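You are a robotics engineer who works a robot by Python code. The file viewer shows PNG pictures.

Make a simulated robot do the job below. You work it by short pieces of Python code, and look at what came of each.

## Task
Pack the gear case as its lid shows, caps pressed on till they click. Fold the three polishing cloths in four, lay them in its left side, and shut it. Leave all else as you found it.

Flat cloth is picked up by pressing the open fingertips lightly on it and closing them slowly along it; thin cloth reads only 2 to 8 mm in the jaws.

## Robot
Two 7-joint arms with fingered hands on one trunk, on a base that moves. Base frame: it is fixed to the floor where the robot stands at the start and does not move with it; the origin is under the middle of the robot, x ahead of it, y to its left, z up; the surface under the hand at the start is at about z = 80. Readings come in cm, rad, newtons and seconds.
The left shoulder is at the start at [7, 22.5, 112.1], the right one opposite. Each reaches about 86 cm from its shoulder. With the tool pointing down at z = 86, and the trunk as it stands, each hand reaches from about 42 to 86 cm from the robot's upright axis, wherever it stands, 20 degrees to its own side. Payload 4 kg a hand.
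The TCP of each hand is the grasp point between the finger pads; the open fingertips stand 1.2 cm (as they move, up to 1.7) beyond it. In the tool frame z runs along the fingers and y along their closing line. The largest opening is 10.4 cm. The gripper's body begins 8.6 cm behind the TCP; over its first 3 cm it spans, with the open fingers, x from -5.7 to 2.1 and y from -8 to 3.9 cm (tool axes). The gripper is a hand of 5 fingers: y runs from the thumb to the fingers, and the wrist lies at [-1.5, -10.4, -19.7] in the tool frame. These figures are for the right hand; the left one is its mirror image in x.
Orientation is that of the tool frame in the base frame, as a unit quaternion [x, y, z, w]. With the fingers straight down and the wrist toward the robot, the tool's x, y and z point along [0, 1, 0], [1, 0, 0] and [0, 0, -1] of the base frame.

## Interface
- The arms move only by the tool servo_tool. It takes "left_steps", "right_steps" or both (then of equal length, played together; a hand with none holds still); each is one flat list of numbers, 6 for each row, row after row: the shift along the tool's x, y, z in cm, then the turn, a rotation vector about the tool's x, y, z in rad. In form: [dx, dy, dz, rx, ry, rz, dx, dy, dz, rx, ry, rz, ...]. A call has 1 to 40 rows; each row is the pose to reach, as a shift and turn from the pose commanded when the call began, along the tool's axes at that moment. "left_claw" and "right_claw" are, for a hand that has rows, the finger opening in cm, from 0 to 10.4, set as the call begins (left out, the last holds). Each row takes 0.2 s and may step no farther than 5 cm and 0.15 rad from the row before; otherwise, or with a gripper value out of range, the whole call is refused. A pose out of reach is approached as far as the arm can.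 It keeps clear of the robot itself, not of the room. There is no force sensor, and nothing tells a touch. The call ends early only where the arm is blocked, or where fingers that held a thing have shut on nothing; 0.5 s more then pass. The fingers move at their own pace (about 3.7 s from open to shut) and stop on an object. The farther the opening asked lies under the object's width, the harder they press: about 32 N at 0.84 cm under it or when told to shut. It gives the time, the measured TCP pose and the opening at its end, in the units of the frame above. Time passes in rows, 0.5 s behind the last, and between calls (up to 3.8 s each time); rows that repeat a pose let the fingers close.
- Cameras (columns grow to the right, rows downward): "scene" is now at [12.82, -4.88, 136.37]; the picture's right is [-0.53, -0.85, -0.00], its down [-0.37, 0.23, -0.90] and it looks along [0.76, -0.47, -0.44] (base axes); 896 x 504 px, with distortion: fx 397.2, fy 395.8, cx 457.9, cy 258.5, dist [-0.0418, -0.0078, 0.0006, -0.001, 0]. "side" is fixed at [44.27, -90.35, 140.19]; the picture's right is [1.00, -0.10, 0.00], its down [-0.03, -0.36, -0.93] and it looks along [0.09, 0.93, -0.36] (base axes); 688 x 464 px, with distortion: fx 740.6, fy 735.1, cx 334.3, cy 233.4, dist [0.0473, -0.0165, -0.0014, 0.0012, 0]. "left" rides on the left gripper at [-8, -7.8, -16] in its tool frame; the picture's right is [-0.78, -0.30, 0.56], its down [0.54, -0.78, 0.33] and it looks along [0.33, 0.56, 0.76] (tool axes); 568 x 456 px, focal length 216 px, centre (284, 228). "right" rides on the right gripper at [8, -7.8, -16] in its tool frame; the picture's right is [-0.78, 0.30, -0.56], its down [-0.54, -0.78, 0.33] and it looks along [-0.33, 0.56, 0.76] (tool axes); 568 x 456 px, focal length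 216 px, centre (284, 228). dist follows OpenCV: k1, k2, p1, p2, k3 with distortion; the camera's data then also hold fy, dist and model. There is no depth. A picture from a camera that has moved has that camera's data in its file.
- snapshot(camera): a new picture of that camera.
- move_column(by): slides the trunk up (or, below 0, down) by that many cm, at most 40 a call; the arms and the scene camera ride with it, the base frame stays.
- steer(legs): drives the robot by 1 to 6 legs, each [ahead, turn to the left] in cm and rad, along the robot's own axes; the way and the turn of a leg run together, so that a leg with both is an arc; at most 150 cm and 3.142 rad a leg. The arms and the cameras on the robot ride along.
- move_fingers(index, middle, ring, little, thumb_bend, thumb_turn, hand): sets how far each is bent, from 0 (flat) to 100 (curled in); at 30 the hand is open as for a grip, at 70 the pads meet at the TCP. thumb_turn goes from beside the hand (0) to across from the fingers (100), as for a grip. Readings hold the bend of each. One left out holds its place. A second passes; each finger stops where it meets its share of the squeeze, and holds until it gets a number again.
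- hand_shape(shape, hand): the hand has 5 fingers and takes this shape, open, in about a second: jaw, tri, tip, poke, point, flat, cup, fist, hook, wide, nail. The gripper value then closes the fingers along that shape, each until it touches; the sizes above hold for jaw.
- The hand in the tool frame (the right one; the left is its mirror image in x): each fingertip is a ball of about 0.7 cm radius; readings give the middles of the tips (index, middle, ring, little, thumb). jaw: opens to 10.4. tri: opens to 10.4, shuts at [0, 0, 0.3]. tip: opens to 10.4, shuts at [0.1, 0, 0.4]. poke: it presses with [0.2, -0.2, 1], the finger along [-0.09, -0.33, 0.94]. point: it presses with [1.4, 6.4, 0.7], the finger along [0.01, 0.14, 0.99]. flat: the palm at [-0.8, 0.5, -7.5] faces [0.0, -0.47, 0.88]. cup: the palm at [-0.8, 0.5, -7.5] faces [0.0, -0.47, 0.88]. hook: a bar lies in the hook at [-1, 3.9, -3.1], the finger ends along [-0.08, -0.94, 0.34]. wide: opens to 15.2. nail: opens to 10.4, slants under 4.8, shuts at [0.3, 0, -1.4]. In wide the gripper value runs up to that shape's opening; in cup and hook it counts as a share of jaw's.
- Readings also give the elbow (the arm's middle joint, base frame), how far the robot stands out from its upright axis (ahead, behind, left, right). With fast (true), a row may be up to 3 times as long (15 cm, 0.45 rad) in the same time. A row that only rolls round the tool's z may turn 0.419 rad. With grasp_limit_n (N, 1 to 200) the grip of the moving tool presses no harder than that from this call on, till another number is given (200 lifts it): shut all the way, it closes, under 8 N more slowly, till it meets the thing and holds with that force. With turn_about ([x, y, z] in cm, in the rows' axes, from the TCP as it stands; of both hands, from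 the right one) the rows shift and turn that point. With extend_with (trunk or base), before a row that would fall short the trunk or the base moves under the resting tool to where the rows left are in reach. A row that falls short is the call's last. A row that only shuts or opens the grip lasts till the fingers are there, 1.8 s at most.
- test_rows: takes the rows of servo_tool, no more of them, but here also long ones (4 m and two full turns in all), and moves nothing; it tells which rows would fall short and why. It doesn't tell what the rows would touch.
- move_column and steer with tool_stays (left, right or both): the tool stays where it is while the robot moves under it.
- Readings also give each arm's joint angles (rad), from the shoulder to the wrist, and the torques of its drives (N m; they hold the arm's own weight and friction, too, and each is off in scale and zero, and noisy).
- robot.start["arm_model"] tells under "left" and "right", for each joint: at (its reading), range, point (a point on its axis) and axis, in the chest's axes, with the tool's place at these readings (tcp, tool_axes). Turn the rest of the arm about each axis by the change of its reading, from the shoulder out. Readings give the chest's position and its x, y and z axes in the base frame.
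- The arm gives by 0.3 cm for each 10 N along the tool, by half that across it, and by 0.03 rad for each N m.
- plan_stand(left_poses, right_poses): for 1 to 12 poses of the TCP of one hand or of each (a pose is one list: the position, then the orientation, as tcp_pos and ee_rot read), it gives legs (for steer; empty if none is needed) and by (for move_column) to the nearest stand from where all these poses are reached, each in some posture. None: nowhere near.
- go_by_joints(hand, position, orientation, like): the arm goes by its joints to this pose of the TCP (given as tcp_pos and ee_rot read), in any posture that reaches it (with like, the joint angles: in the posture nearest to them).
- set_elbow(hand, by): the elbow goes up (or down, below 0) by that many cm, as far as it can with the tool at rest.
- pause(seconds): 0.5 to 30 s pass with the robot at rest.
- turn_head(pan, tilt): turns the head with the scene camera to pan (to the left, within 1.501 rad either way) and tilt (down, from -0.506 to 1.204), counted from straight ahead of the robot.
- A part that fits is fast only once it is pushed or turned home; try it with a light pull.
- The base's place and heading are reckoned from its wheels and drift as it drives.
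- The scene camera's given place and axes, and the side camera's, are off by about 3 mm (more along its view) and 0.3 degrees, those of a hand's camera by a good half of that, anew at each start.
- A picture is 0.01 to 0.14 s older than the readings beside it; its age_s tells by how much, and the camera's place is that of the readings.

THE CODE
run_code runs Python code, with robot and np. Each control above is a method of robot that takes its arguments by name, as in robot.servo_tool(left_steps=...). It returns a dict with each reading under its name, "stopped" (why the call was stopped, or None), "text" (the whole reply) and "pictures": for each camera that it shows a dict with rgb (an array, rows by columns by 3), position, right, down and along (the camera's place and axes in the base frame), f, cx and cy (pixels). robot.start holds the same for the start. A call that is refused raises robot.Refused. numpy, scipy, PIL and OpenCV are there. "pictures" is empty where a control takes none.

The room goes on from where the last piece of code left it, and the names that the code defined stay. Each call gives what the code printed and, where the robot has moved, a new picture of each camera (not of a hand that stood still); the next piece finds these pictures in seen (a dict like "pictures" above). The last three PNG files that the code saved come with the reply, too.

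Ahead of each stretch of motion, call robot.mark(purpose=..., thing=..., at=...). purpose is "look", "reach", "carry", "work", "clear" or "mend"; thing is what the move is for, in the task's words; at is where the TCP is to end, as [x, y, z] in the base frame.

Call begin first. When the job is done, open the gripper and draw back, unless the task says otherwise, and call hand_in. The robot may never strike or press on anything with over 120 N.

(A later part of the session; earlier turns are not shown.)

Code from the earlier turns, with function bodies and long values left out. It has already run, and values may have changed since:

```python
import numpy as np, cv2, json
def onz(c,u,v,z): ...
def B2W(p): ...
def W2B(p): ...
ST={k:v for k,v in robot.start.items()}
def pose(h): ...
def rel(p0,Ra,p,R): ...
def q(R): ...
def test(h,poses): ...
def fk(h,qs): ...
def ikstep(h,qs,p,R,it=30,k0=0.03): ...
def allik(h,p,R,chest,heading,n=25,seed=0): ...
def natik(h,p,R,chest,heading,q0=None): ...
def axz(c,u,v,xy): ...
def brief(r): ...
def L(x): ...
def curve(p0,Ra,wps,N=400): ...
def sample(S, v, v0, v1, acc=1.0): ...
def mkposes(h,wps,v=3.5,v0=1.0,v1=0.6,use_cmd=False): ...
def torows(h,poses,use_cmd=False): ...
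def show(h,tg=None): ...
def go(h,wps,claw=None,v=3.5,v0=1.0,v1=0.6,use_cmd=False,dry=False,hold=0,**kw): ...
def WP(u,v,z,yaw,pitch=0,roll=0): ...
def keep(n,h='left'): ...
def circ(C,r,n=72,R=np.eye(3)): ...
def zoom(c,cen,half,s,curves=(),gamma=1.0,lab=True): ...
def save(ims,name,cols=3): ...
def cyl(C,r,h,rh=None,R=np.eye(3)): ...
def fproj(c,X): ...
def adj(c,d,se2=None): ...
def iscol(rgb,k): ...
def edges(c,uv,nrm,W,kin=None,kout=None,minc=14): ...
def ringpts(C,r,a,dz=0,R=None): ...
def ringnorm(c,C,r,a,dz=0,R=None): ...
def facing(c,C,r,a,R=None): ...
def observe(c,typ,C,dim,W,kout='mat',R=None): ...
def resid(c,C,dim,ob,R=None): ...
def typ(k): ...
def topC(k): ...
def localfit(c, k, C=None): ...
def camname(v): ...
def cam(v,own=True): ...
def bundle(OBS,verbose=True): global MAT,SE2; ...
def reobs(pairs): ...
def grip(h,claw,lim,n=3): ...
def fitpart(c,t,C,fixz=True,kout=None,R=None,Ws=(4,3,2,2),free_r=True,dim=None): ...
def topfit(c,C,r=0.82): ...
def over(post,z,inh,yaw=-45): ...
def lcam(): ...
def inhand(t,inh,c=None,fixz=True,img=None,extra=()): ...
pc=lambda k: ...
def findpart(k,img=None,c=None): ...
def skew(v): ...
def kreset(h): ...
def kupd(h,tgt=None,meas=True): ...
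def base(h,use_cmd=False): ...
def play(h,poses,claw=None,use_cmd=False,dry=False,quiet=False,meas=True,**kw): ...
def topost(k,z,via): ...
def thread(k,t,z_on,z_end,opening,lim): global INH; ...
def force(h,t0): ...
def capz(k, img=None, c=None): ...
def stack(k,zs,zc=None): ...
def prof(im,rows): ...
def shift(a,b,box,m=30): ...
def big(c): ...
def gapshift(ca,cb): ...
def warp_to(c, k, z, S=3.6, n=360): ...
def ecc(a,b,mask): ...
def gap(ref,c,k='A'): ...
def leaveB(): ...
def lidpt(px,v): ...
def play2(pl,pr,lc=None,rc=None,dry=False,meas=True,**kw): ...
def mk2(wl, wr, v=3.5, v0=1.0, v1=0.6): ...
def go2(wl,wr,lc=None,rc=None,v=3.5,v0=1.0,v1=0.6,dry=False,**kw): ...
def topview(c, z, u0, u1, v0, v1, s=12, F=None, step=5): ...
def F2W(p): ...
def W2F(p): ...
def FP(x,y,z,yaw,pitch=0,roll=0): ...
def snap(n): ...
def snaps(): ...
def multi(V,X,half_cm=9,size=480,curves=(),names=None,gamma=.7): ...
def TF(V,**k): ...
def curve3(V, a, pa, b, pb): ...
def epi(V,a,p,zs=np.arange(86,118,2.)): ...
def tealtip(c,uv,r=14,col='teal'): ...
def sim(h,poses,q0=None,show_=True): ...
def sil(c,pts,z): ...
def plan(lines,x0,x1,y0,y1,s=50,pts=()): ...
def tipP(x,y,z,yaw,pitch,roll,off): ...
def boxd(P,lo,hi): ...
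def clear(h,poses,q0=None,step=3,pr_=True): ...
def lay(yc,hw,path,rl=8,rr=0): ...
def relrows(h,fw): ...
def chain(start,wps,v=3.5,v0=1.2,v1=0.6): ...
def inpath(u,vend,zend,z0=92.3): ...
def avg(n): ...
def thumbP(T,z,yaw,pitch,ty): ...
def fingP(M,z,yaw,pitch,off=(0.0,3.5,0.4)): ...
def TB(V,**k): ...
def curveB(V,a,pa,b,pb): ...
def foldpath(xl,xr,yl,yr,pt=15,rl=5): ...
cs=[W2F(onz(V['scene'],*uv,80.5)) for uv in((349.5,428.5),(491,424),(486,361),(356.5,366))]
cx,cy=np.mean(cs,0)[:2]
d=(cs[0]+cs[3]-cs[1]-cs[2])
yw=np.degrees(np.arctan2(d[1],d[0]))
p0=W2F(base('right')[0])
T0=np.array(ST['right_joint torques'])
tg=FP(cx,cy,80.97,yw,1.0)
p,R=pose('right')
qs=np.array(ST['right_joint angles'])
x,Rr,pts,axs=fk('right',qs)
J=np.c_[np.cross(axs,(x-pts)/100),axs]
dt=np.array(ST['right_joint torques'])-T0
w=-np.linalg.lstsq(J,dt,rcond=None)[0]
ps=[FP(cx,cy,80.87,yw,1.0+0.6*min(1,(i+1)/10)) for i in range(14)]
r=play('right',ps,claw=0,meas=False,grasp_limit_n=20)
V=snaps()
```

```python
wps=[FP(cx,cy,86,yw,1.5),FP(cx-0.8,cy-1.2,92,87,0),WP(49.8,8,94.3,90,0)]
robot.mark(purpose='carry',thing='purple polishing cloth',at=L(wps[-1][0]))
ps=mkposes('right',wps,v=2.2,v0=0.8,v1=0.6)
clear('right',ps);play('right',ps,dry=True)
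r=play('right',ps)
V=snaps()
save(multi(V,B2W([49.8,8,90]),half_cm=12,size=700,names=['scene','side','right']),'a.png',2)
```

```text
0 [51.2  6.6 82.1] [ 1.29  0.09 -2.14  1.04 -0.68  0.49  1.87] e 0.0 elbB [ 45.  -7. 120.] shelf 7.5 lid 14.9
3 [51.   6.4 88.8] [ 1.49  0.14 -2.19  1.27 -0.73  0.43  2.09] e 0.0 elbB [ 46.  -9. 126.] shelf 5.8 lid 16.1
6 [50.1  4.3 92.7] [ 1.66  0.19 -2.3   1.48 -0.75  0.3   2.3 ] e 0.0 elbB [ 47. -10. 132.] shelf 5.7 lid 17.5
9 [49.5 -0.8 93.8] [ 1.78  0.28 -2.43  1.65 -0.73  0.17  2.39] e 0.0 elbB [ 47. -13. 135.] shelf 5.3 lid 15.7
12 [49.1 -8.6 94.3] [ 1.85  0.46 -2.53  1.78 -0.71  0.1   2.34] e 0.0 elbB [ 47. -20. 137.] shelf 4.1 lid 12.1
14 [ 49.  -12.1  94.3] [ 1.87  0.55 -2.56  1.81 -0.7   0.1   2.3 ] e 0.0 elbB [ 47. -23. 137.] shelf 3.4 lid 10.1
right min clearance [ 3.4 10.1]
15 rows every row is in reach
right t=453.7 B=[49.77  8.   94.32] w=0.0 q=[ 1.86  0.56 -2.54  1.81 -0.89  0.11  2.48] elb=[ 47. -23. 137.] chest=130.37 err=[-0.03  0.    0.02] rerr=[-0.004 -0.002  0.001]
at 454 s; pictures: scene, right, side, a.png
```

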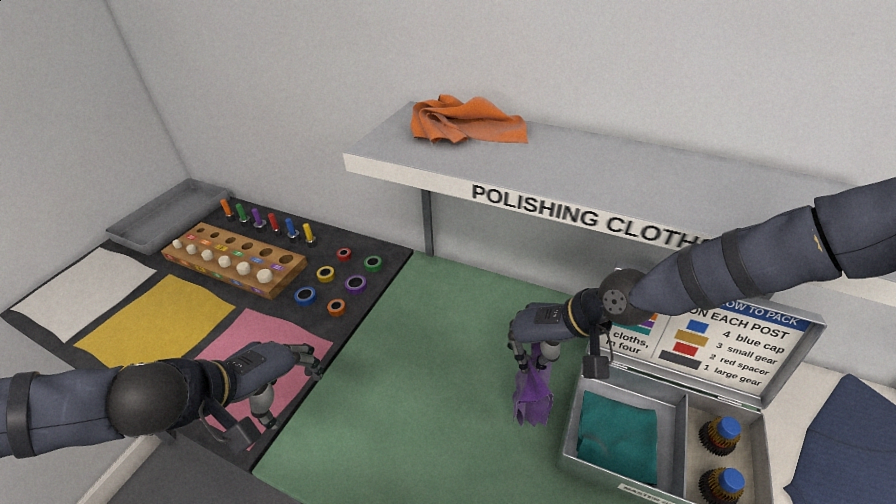

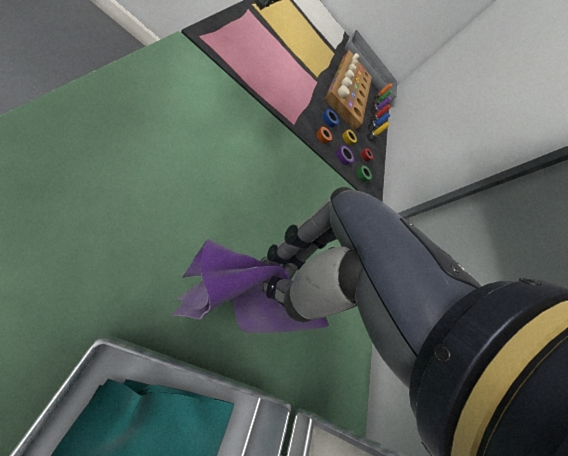

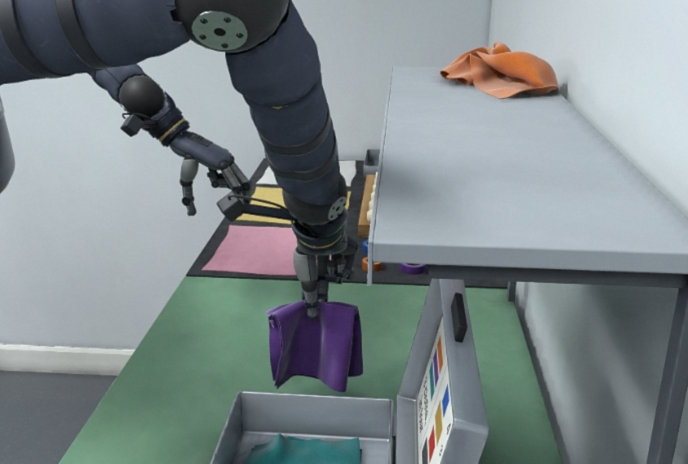

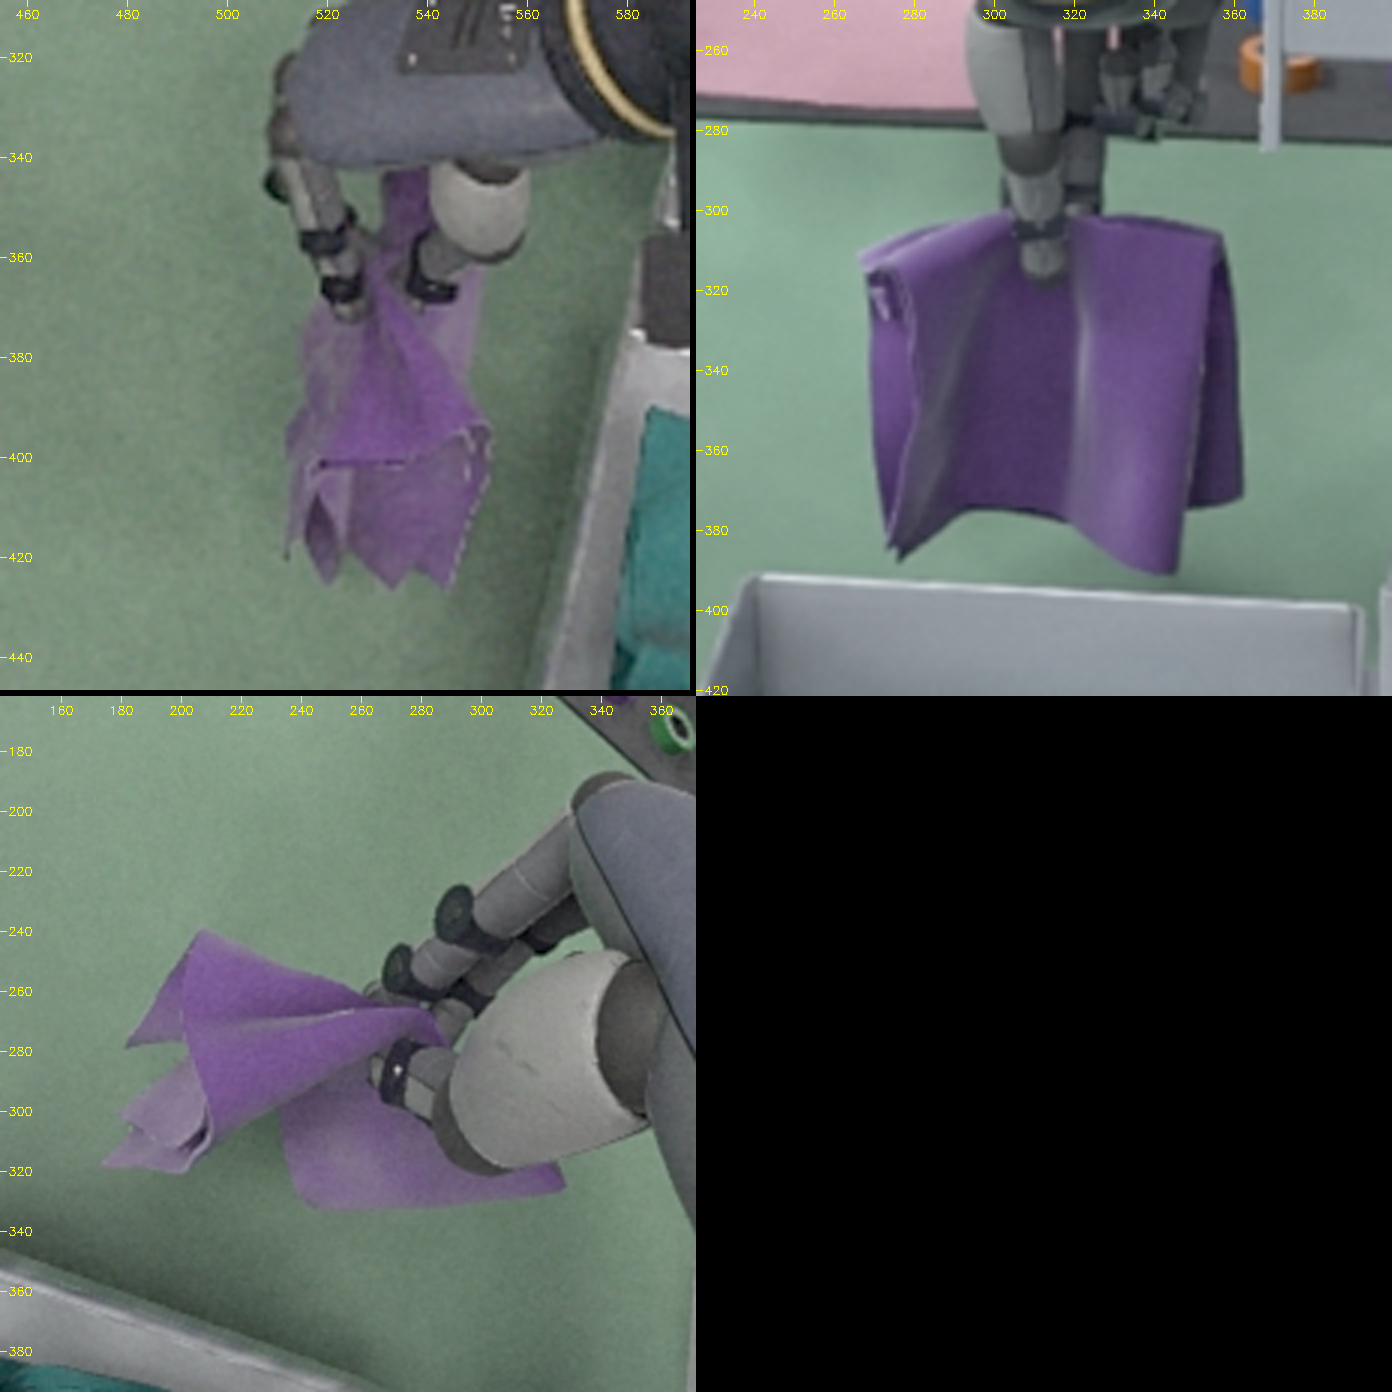

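```python
wps=inpath(50.5,-13.2,84.7,z0=92.0)
ps=mkposes('right',wps,v=1.8,v0=1,v1=0.6);clear('right',ps)
robot.mark(purpose='carry',thing='purple polishing cloth',at=L(wps[-1][0]))
r=play('right',ps)
V=snaps()
save(multi(V,B2W([50.5,-10,84]),half_cm=12,size=700,names=['scene','side','right']),'a.png',2)
```

```text
0 [ 48.7 -13.4  93.8] [ 1.84  0.61 -2.53  1.81 -0.89  0.13  2.44] e 0.0 elbB [ 47. -24. 136.] shelf 3.3 lid 9.6
3 [ 47.2 -18.   92.3] [ 1.79  0.78 -2.5   1.83 -0.94  0.19  2.32] e 0.0 elbB [ 46. -30. 134.] shelf 3.4 lid 8.2
6 [ 45.2 -22.7  91.6] [ 1.68  1.01 -2.37  1.84 -1.    0.3   2.19] e 0.0 elbB [ 43. -36. 131.] shelf 4.4 lid 7.3
9 [ 43.4 -26.9  89.4] [ 1.45  1.18 -2.15  1.8  -0.94  0.39  1.94] e 0.0 elbB [ 39. -40. 128.] shelf 6.2 lid 6.8
12 [ 41.8 -30.9  86.7] [ 1.19  1.26 -1.93  1.7  -0.75  0.46  1.62] e 0.0 elbB [ 37. -43. 125.] shelf 8.4 lid 6.2
14 [ 41.3 -31.9  84.7] [ 1.09  1.25 -1.86  1.65 -0.69  0.48  1.52] e 0.0 elbB [ 37. -42. 124.] shelf 9.5 lid 5.7
right min clearance [3.3 5.7]
right t=457.8 B=[ 50.52 -13.21  84.75] w=0.0 q=[ 1.14  1.25 -1.93  1.65 -0.65  0.46  1.5 ] elb=[ 37. -42. 125.] chest=130.31 err=[ 0.02 -0.01  0.05] rerr=[ 0.002  0.    -0.001]
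at 458 s; pictures: scene, right, side, a.png
```

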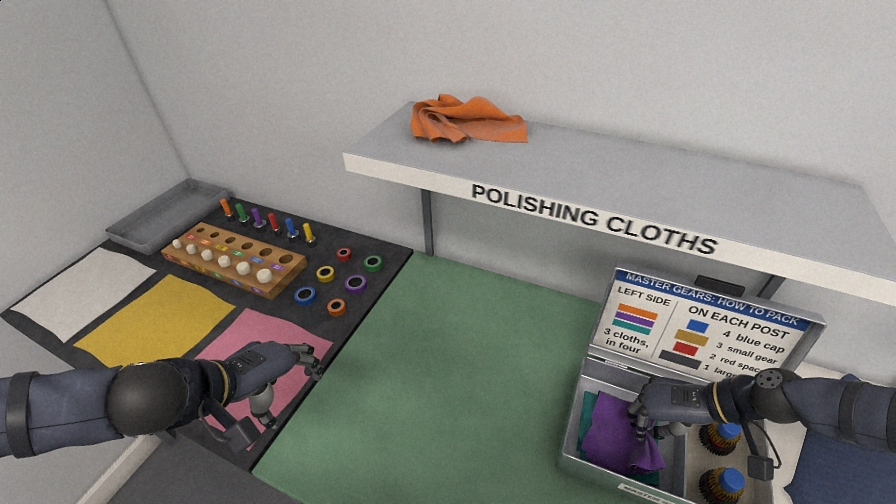

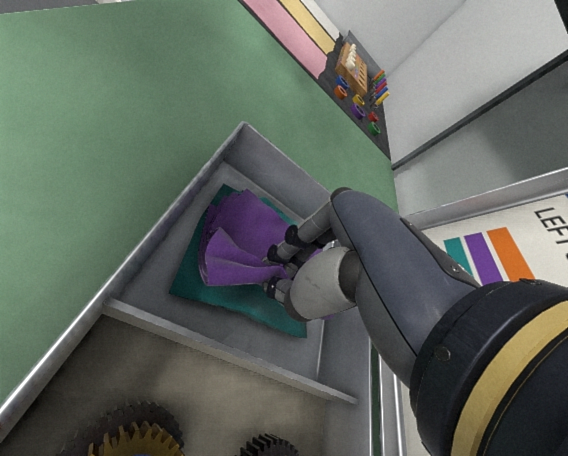

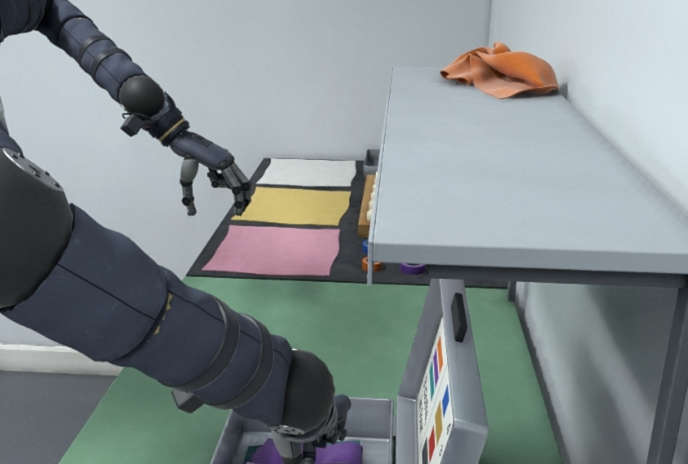

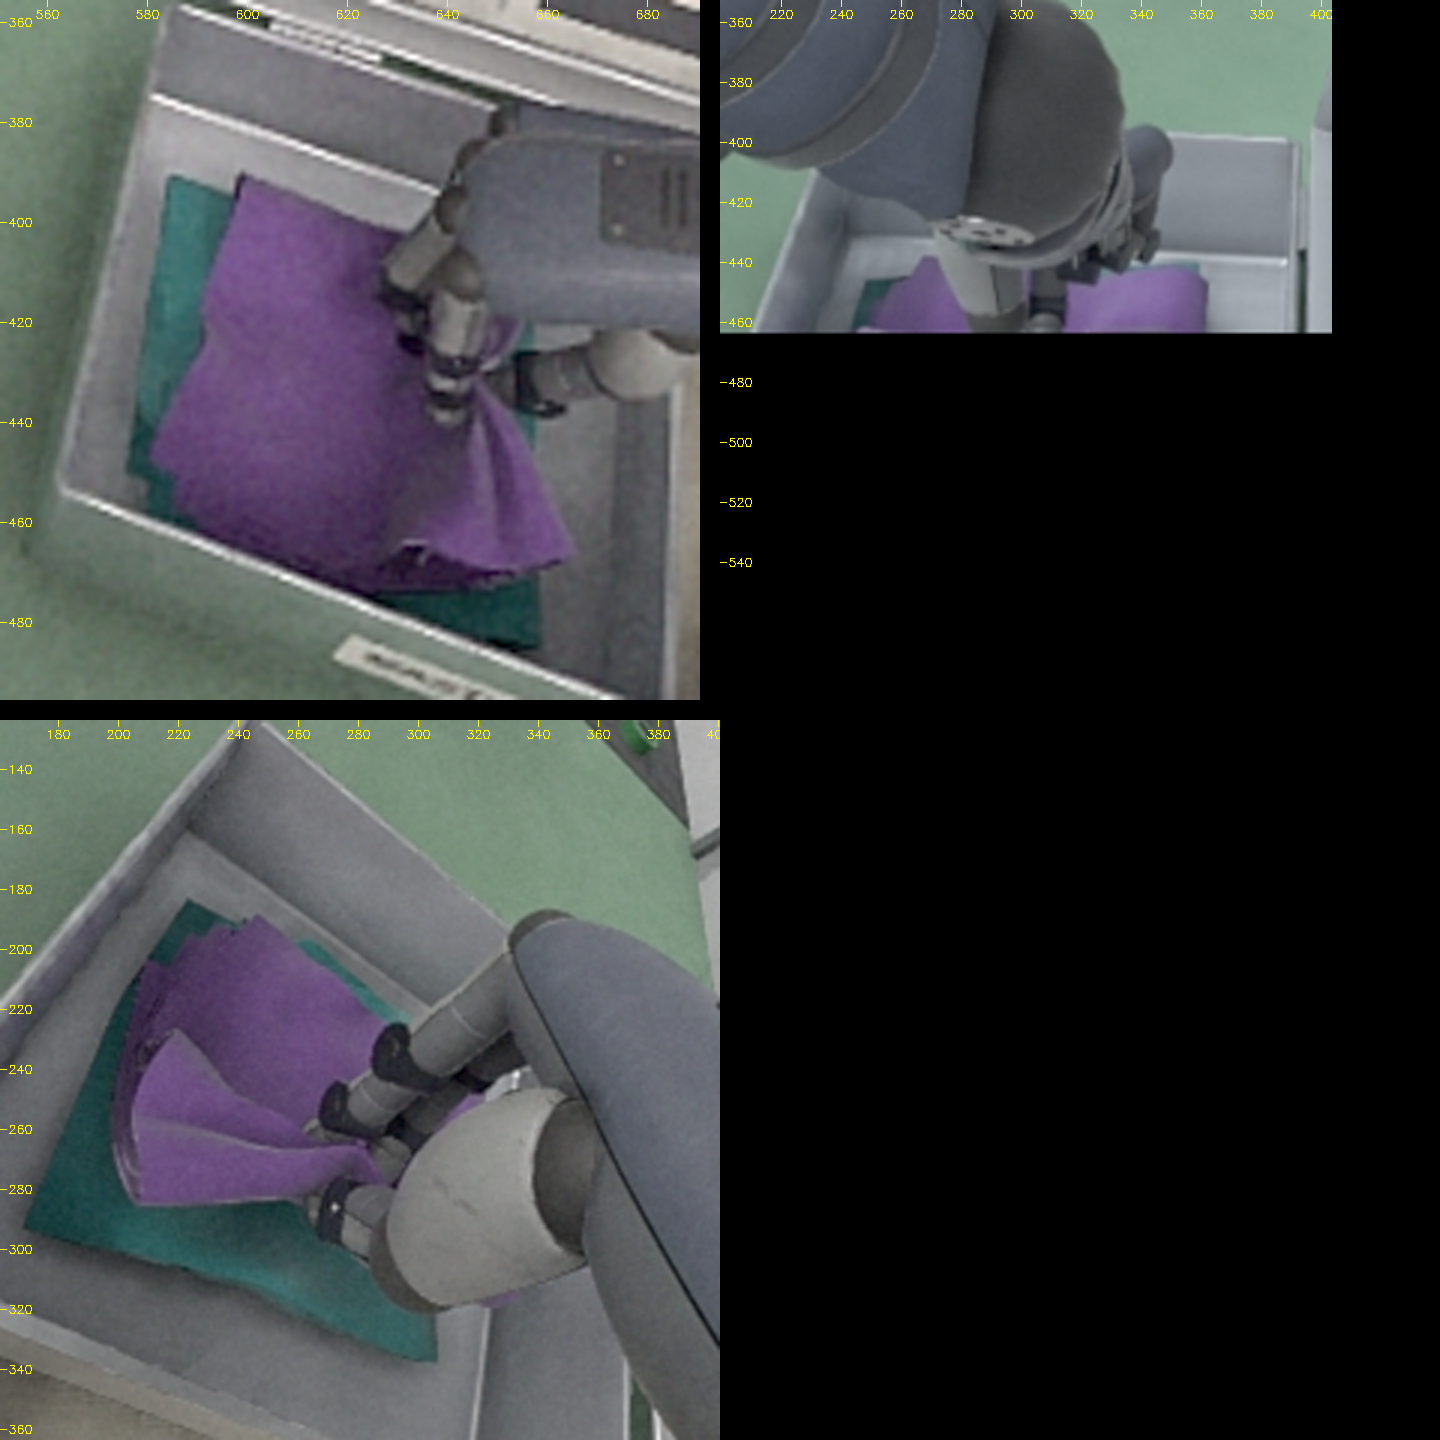

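```python
p,R=base('right')
ps=[(p+B2W([0,dv,dz]),R) for dv,dz in((0,0),(0,0),(-.1,0),(-.2,0),(-.3,.05),(-.4,.1),(-.4,.2),(-.4,.3),(-.4,.4),(-.4,.6),(-.4,.9),(-.5,1.6))]
wps=[WP(50.2,-13.5,90,90,6),WP(47,-13,96,85,5)]
ps+=chain(ps[-1],wps,v=2.6,v0=1.2,v1=0.8)
robot.mark(purpose='clear',thing='purple polishing cloth',at=L(wps[-1][0]))
clear('right',ps,step=5)
r=play('right',ps,claw=7)
V=snaps()
save([topview(V['scene'],83,38,64,-24,2,26),topview(V['right'],83,38,64,-24,2,26),zoom(V['side'],(305,430),80,4,gamma=.8),zoom(V['right'],(250,250),85,4,gamma=.6)],'a.png',2)
```

```text
0 [ 41.3 -31.9  84.7] [ 1.13  1.25 -1.91  1.65 -0.66  0.47  1.5 ] e 0.0 elbB [ 37. -42. 124.] shelf 9.4 lid 5.7
5 [ 41.2 -32.3  84.8] [ 1.07  1.26 -1.83  1.65 -0.7   0.49  1.53] e 0.0 elbB [ 36. -43. 124.] shelf 9.6 lid 5.7
10 [ 41.2 -32.3  85.6] [ 1.04  1.28 -1.78  1.67 -0.76  0.51  1.59] e 0.0 elbB [ 36. -43. 124.] shelf 9.3 lid 5.9
15 [ 39.6 -31.1  94. ] [ 1.19  1.46 -1.75  1.95 -1.07  0.55  2.02] e 0.0 elbB [ 32. -46. 128.] shelf 6.1 lid 9.7
17 [ 38.2 -30.3  96. ] [ 1.2   1.52 -1.73  2.05 -1.19  0.55  2.18] e 0.0 elbB [ 31. -47. 129.] shelf 7.1 lid 11.7
right min clearance [6.1 5.7]
right t=462.7 B=[ 46.99 -12.93  96.02] w=6.83 q=[ 1.45  1.52 -1.98  2.05 -1.18  0.53  2.17] elb=[ 31. -47. 129.] chest=130.31 err=[-0.01  0.07  0.02] rerr=[ 0.002  0.002 -0.002]
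at 463 s; pictures: scene, right, side, a.png
```

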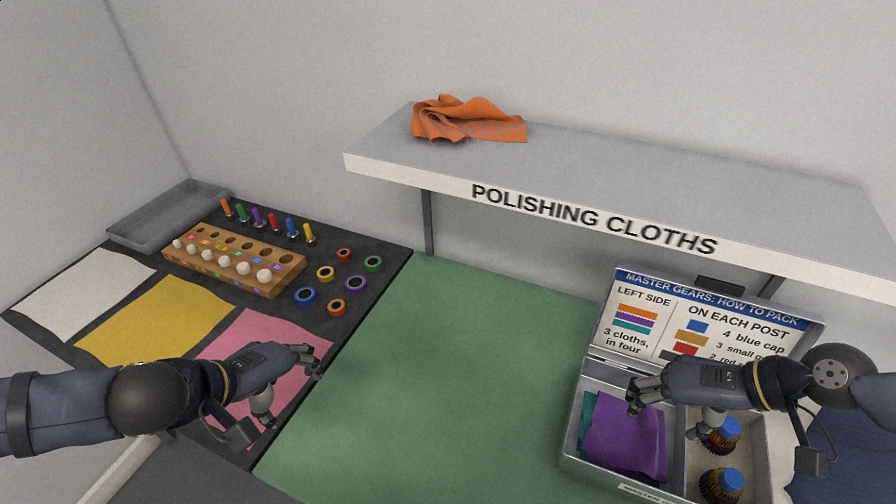

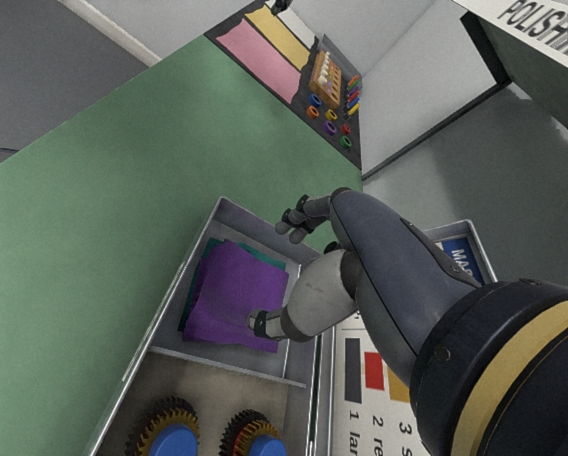

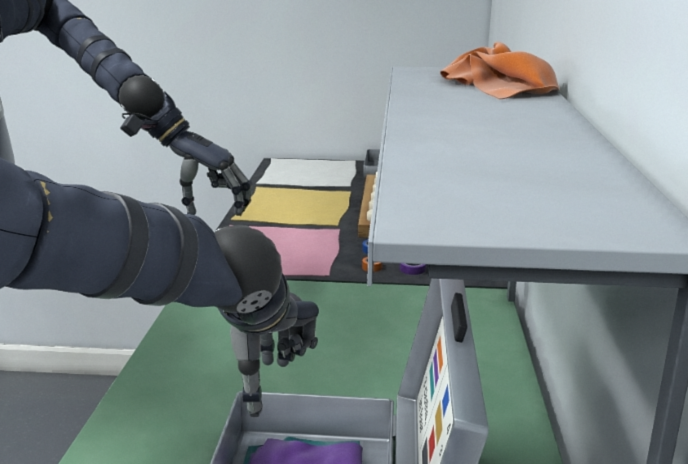

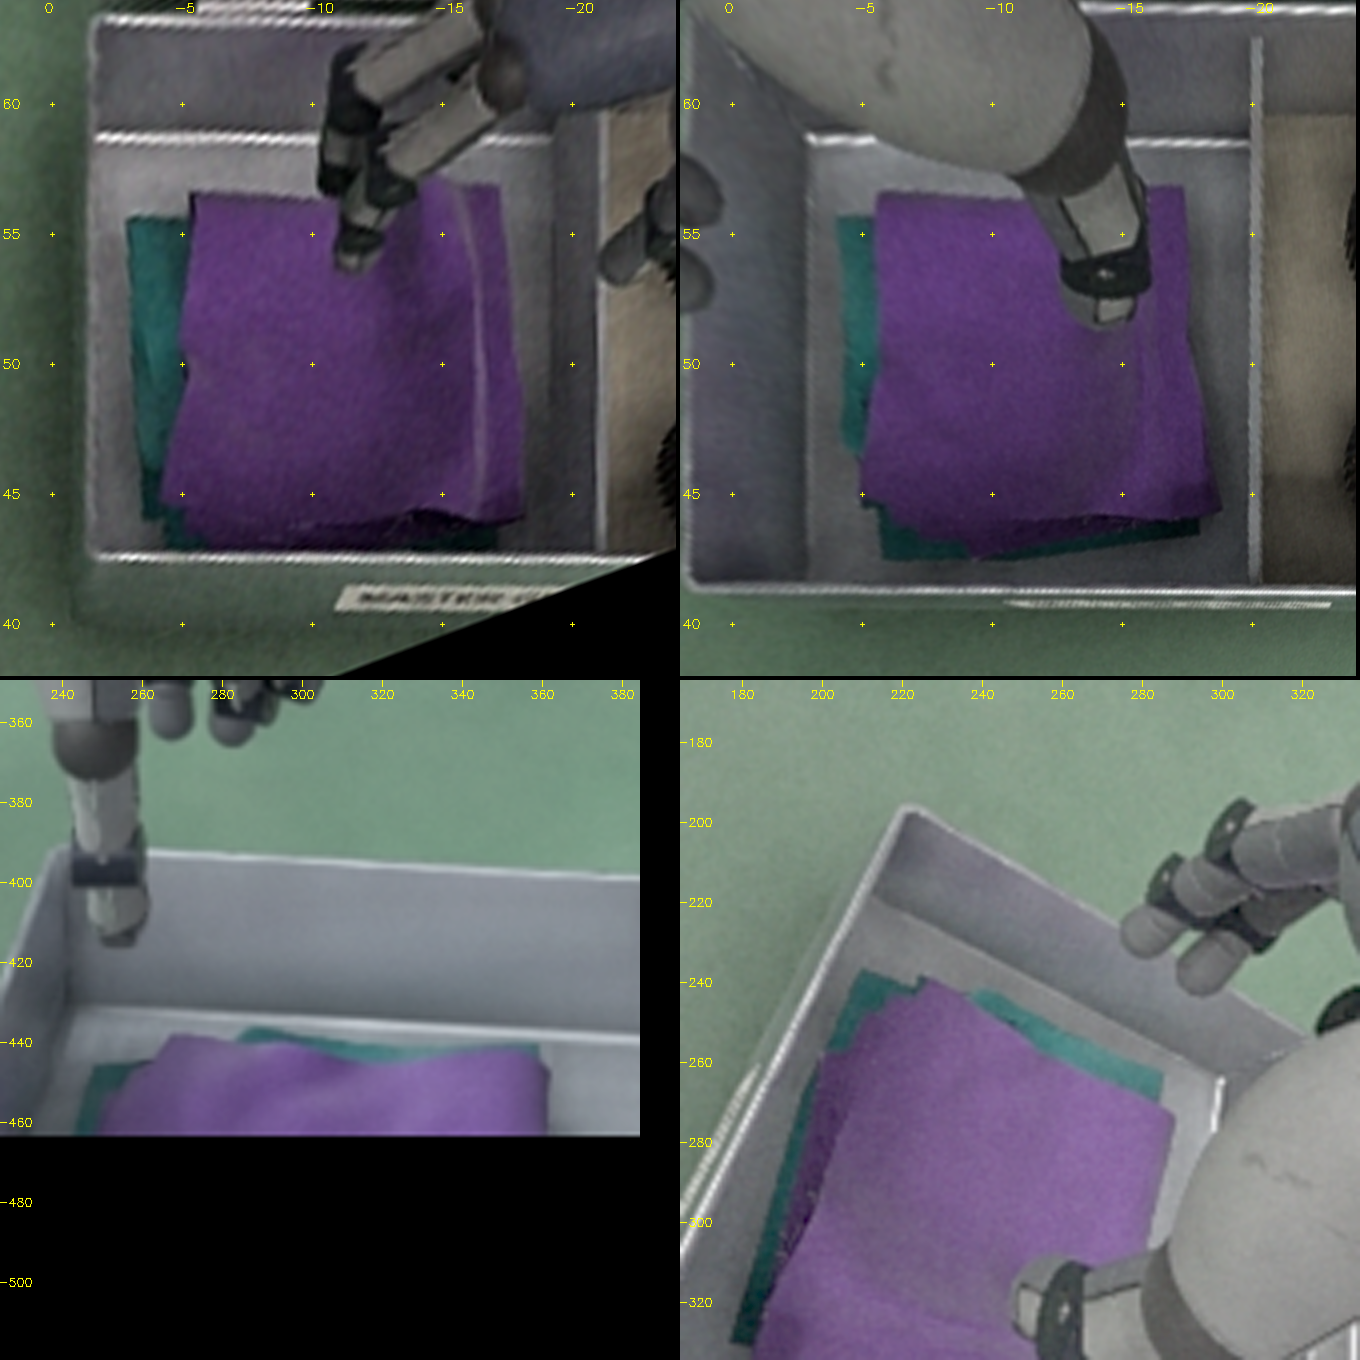

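```python
Vs=[snaps() for i in range(4)]
def avg(n):
    c=dict(Vs[0][n]);c['rgb']=np.mean([W[n]['rgb'].astype(float) for W in Vs],0).astype(np.uint8);return c
V={n:avg(n) for n in Vs[0]}
save([zoom(V['right'],(215,295),60,7,gamma=.45),zoom(V['scene'],(622,445),48,9,gamma=.45)],'a.png',2)
```

```text
at 463 s; pictures: a.png
```

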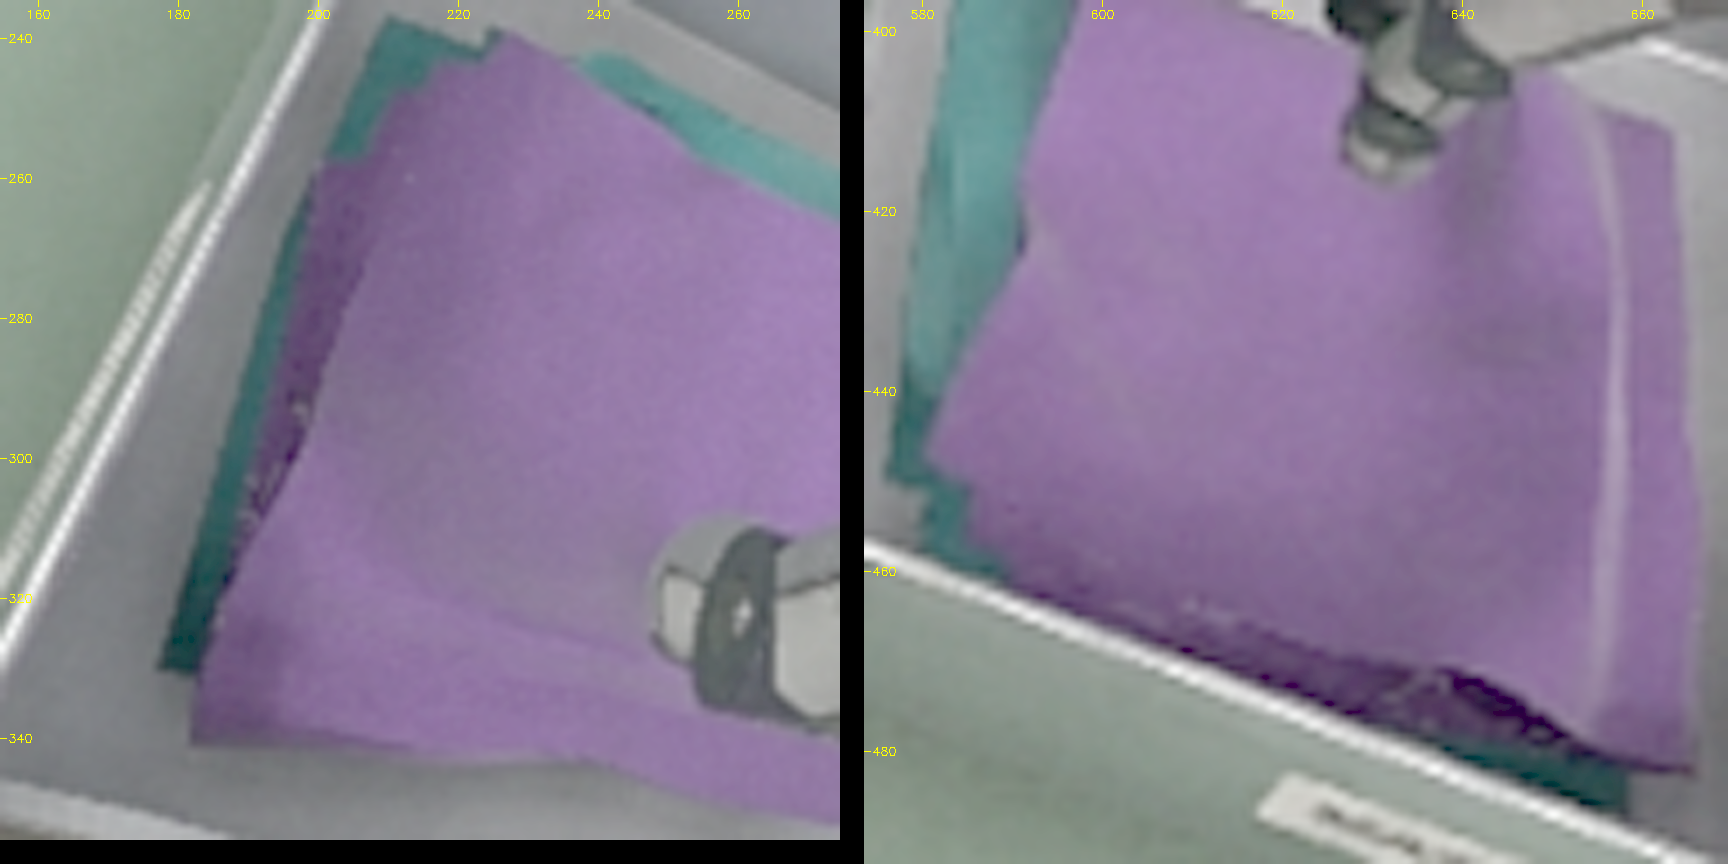

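```python
a=TB(V,right=(227,239.5),scene=(580.5,448));b=TB(V,right=(217,243.5),scene=(585,455))
for z in(81.6,82,82.5): print(z,W2B(onz(V['right'],211,248,z)).round(1),W2B(onz(V['right'],202,257,z)).round(1))
print('crease near');TB(V,right=(182,340.5),scene=(666,482))
print('crease far');TB(V,right=(277,352),scene=(663,411))
print('far left');TB(V,right=(288,272),scene=(599,391))
print('teal near right');TB(V,right=(177.5,330),scene=(658,488))
print('hump');e=curveB(V,'scene',[(630,471),(638,470.5),(646,474),(654,479)],'right',[(206,275),(201,290),(197,301),(190,314),(185,325),(183,335)])
```

```text
B [45.16 -4.33 81.84] [0.02, 0.02]
B [44.24 -5.38 81.44] [0.17, 0.17]
81.6 [43.5 -6.6 81.6] [42.9 -8.4 81.6]
82 [43.4 -6.8 82. ] [42.8 -8.6 82. ]
82.5 [43.4 -7.1 82.5] [42.7 -8.8 82.5]
crease near
B [ 44.72 -18.66  81.76] [0.05, 0.05]
crease far
B [ 57.05 -17.19  82.78] [0.05, 0.05]
far left
B [56.4  -5.48 83.17] [0.03, 0.03]
teal near right
B [ 43.87 -17.73  80.74] [0.08, 0.08]
hump
(630, 471) [ 44.5 -12.9  81.5] 0.0
(638, 470.5) [ 44.1 -13.6  83.7] 0.0
(646, 474) [ 44.2 -15.   83.3] 0.0
(654, 479) [ 44.2 -16.5  82.6] 0.0
at 463 s; pictures: none, as the robot has not moved
```

```python
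wps=[WP(46.0,-14.2,88,85,1),WP(45.8,-14.35,83.1,85,0)]
robot.mark(purpose='mend',thing='purple polishing cloth',at=L(wps[-1][0]))
ps=mkposes('right',wps,v=1.8,v0=1,v1=0.5);clear('right',ps,pr_=False)
r=play('right',ps,claw=4.3)
V=snaps()
save([zoom(V['right'],(255,265),75,6,gamma=.5),zoom(V['scene'],(630,450),48,9,gamma=.5)],'a.png',2)
```

```text
right min clearance [7.6 9.8]
right t=465.0 B=[ 45.85 -14.35  83.04] w=4.25 q=[ 1.2   1.29 -2.09  1.83 -1.08  0.25  1.96] elb=[ 36. -43. 126.] chest=130.47 err=[ 0.05  0.   -0.06] rerr=[ 0.    -0.004 -0.002]
at 465 s; pictures: scene, right, side, a.png
```

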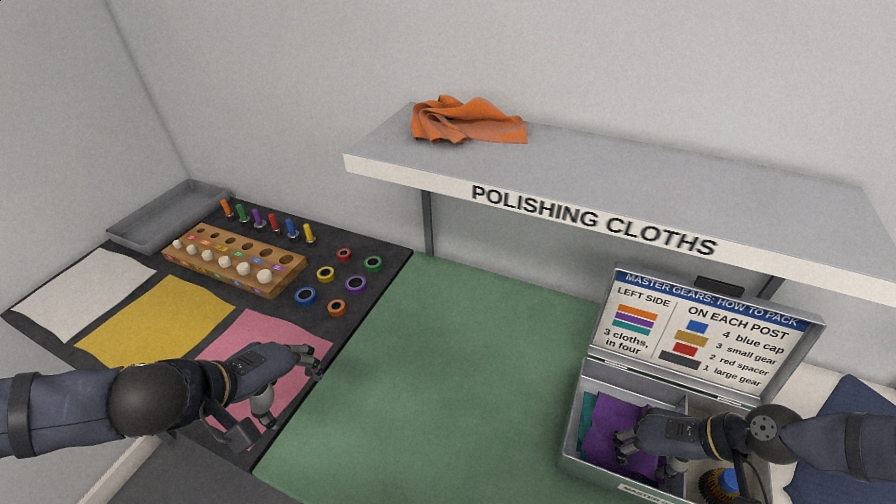

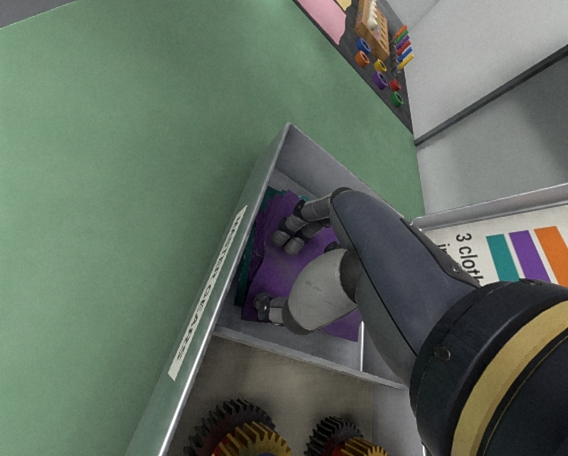

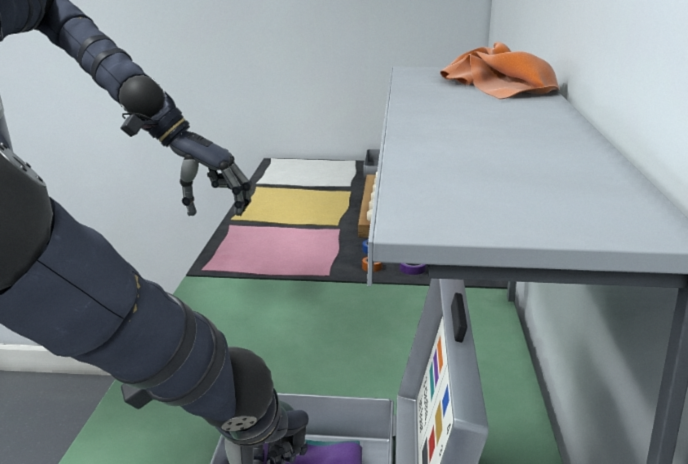

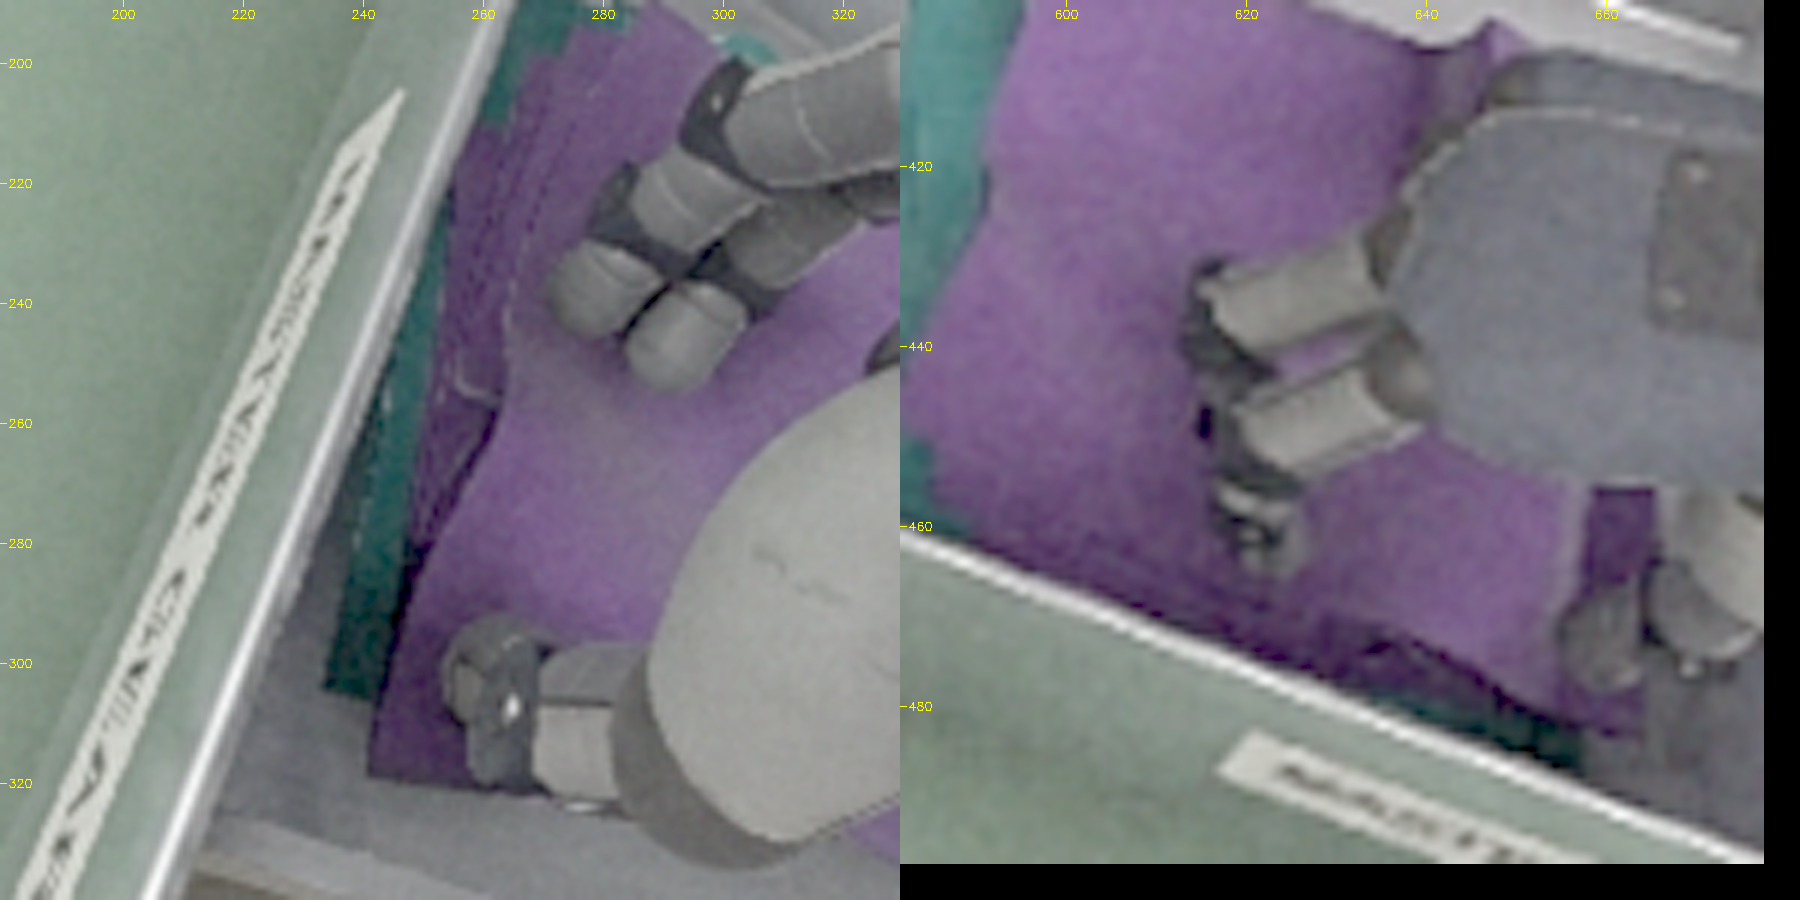

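```python
V=snaps()
show('right'); show('left')
save([V['scene']['rgb'],V['side']['rgb'],V['right']['rgb'],V['left']['rgb']],'a.png',2)
```

```text
right t=465.0 B=[ 45.85 -14.35  83.04] w=4.25 q=[ 1.2   1.29 -2.09  1.83 -1.08  0.25  1.96] elb=[ 36. -43. 126.] chest=130.47
left t=465.0 B=[29.29 38.51 97.  ] w=7.0 q=[ 1.57  1.34 -2.16  2.3   0.44 -0.64  1.08] elb=[ -6.  56. 129.] chest=130.47
at 465 s; pictures: a.png
```

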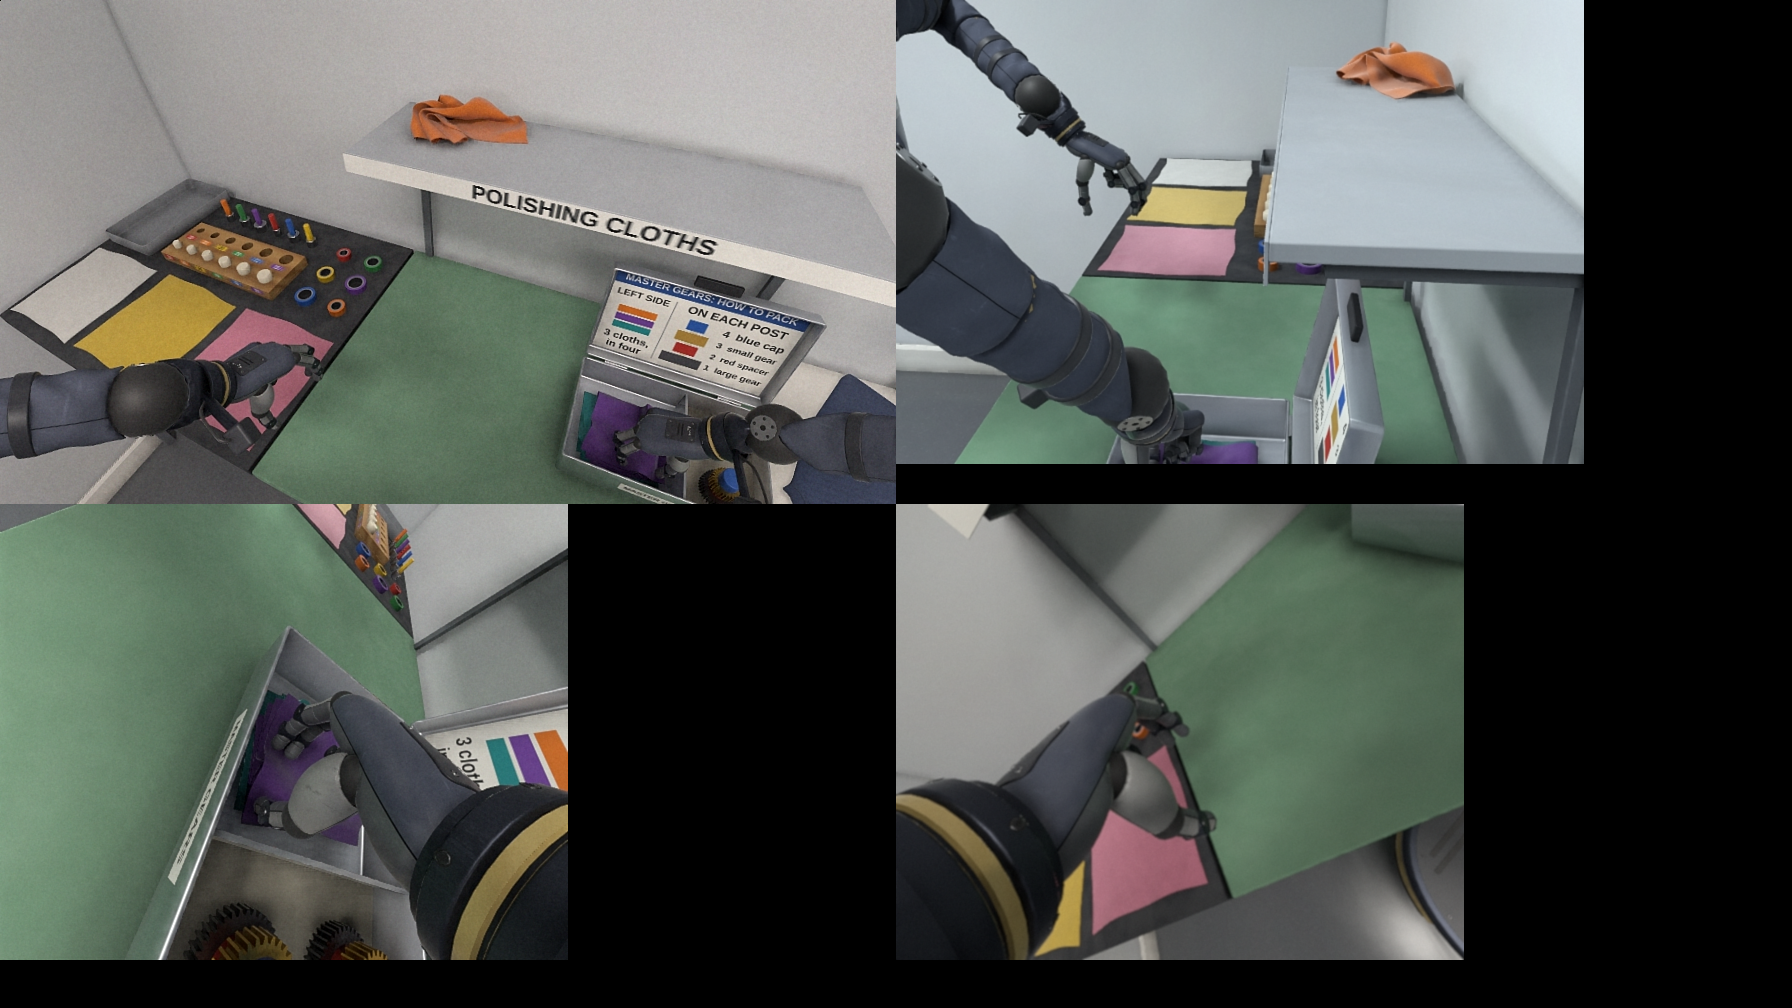

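```python
ims=multi(V,B2W([46,-12,83]),half_cm=10,size=600,names=['scene','right'])
save(ims,'a.png',2)
```

```text
at 465 s; pictures: a.png
```

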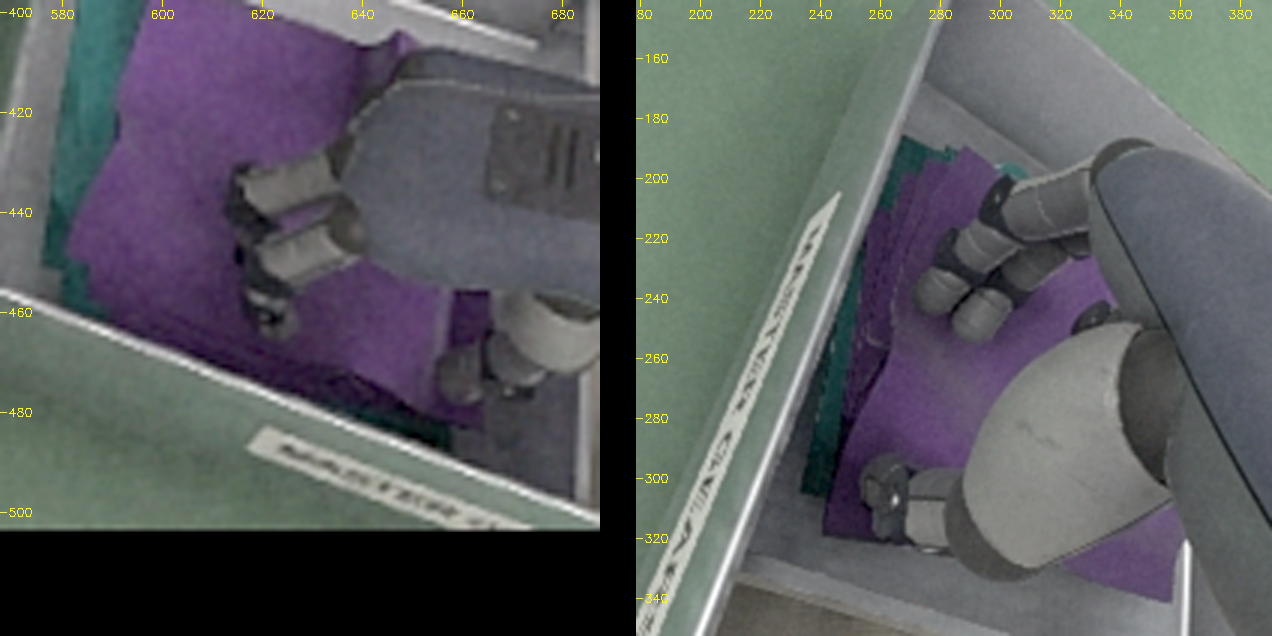

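```python
robot.mark(purpose='mend',thing='purple polishing cloth',at=L(B2W([45.2,-16.1,83.4])))
T0=np.array(ST['right_joint torques'])
r=grip('right',0,20,1)
force('right',T0)
V=snaps()
ims=multi(V,B2W([46,-12,83]),half_cm=10,size=600,names=['scene','right'])
save(ims,'a.png',2)
```

```text
right t=467.7 B=[ 45.82 -14.34  83.1 ] w=0.0 q=[ 1.2   1.29 -2.09  1.83 -1.08  0.25  1.96] elb=[ 36. -43. 126.] chest=130.47
None [[0.84, 0.2, 0.37], [-0.87, 0.2, 0.49], [-2.41, -0.66, -6.05], [-3.6, -0.72, -6.62], [0.06, -0.86, 0.44]]
force on hand [-1.  -0.7  2.4] dtau [-0.48 -0.26  0.27 -0.52  0.06 -0.08  0.06]
at 468 s; pictures: scene, right, side, a.png
```

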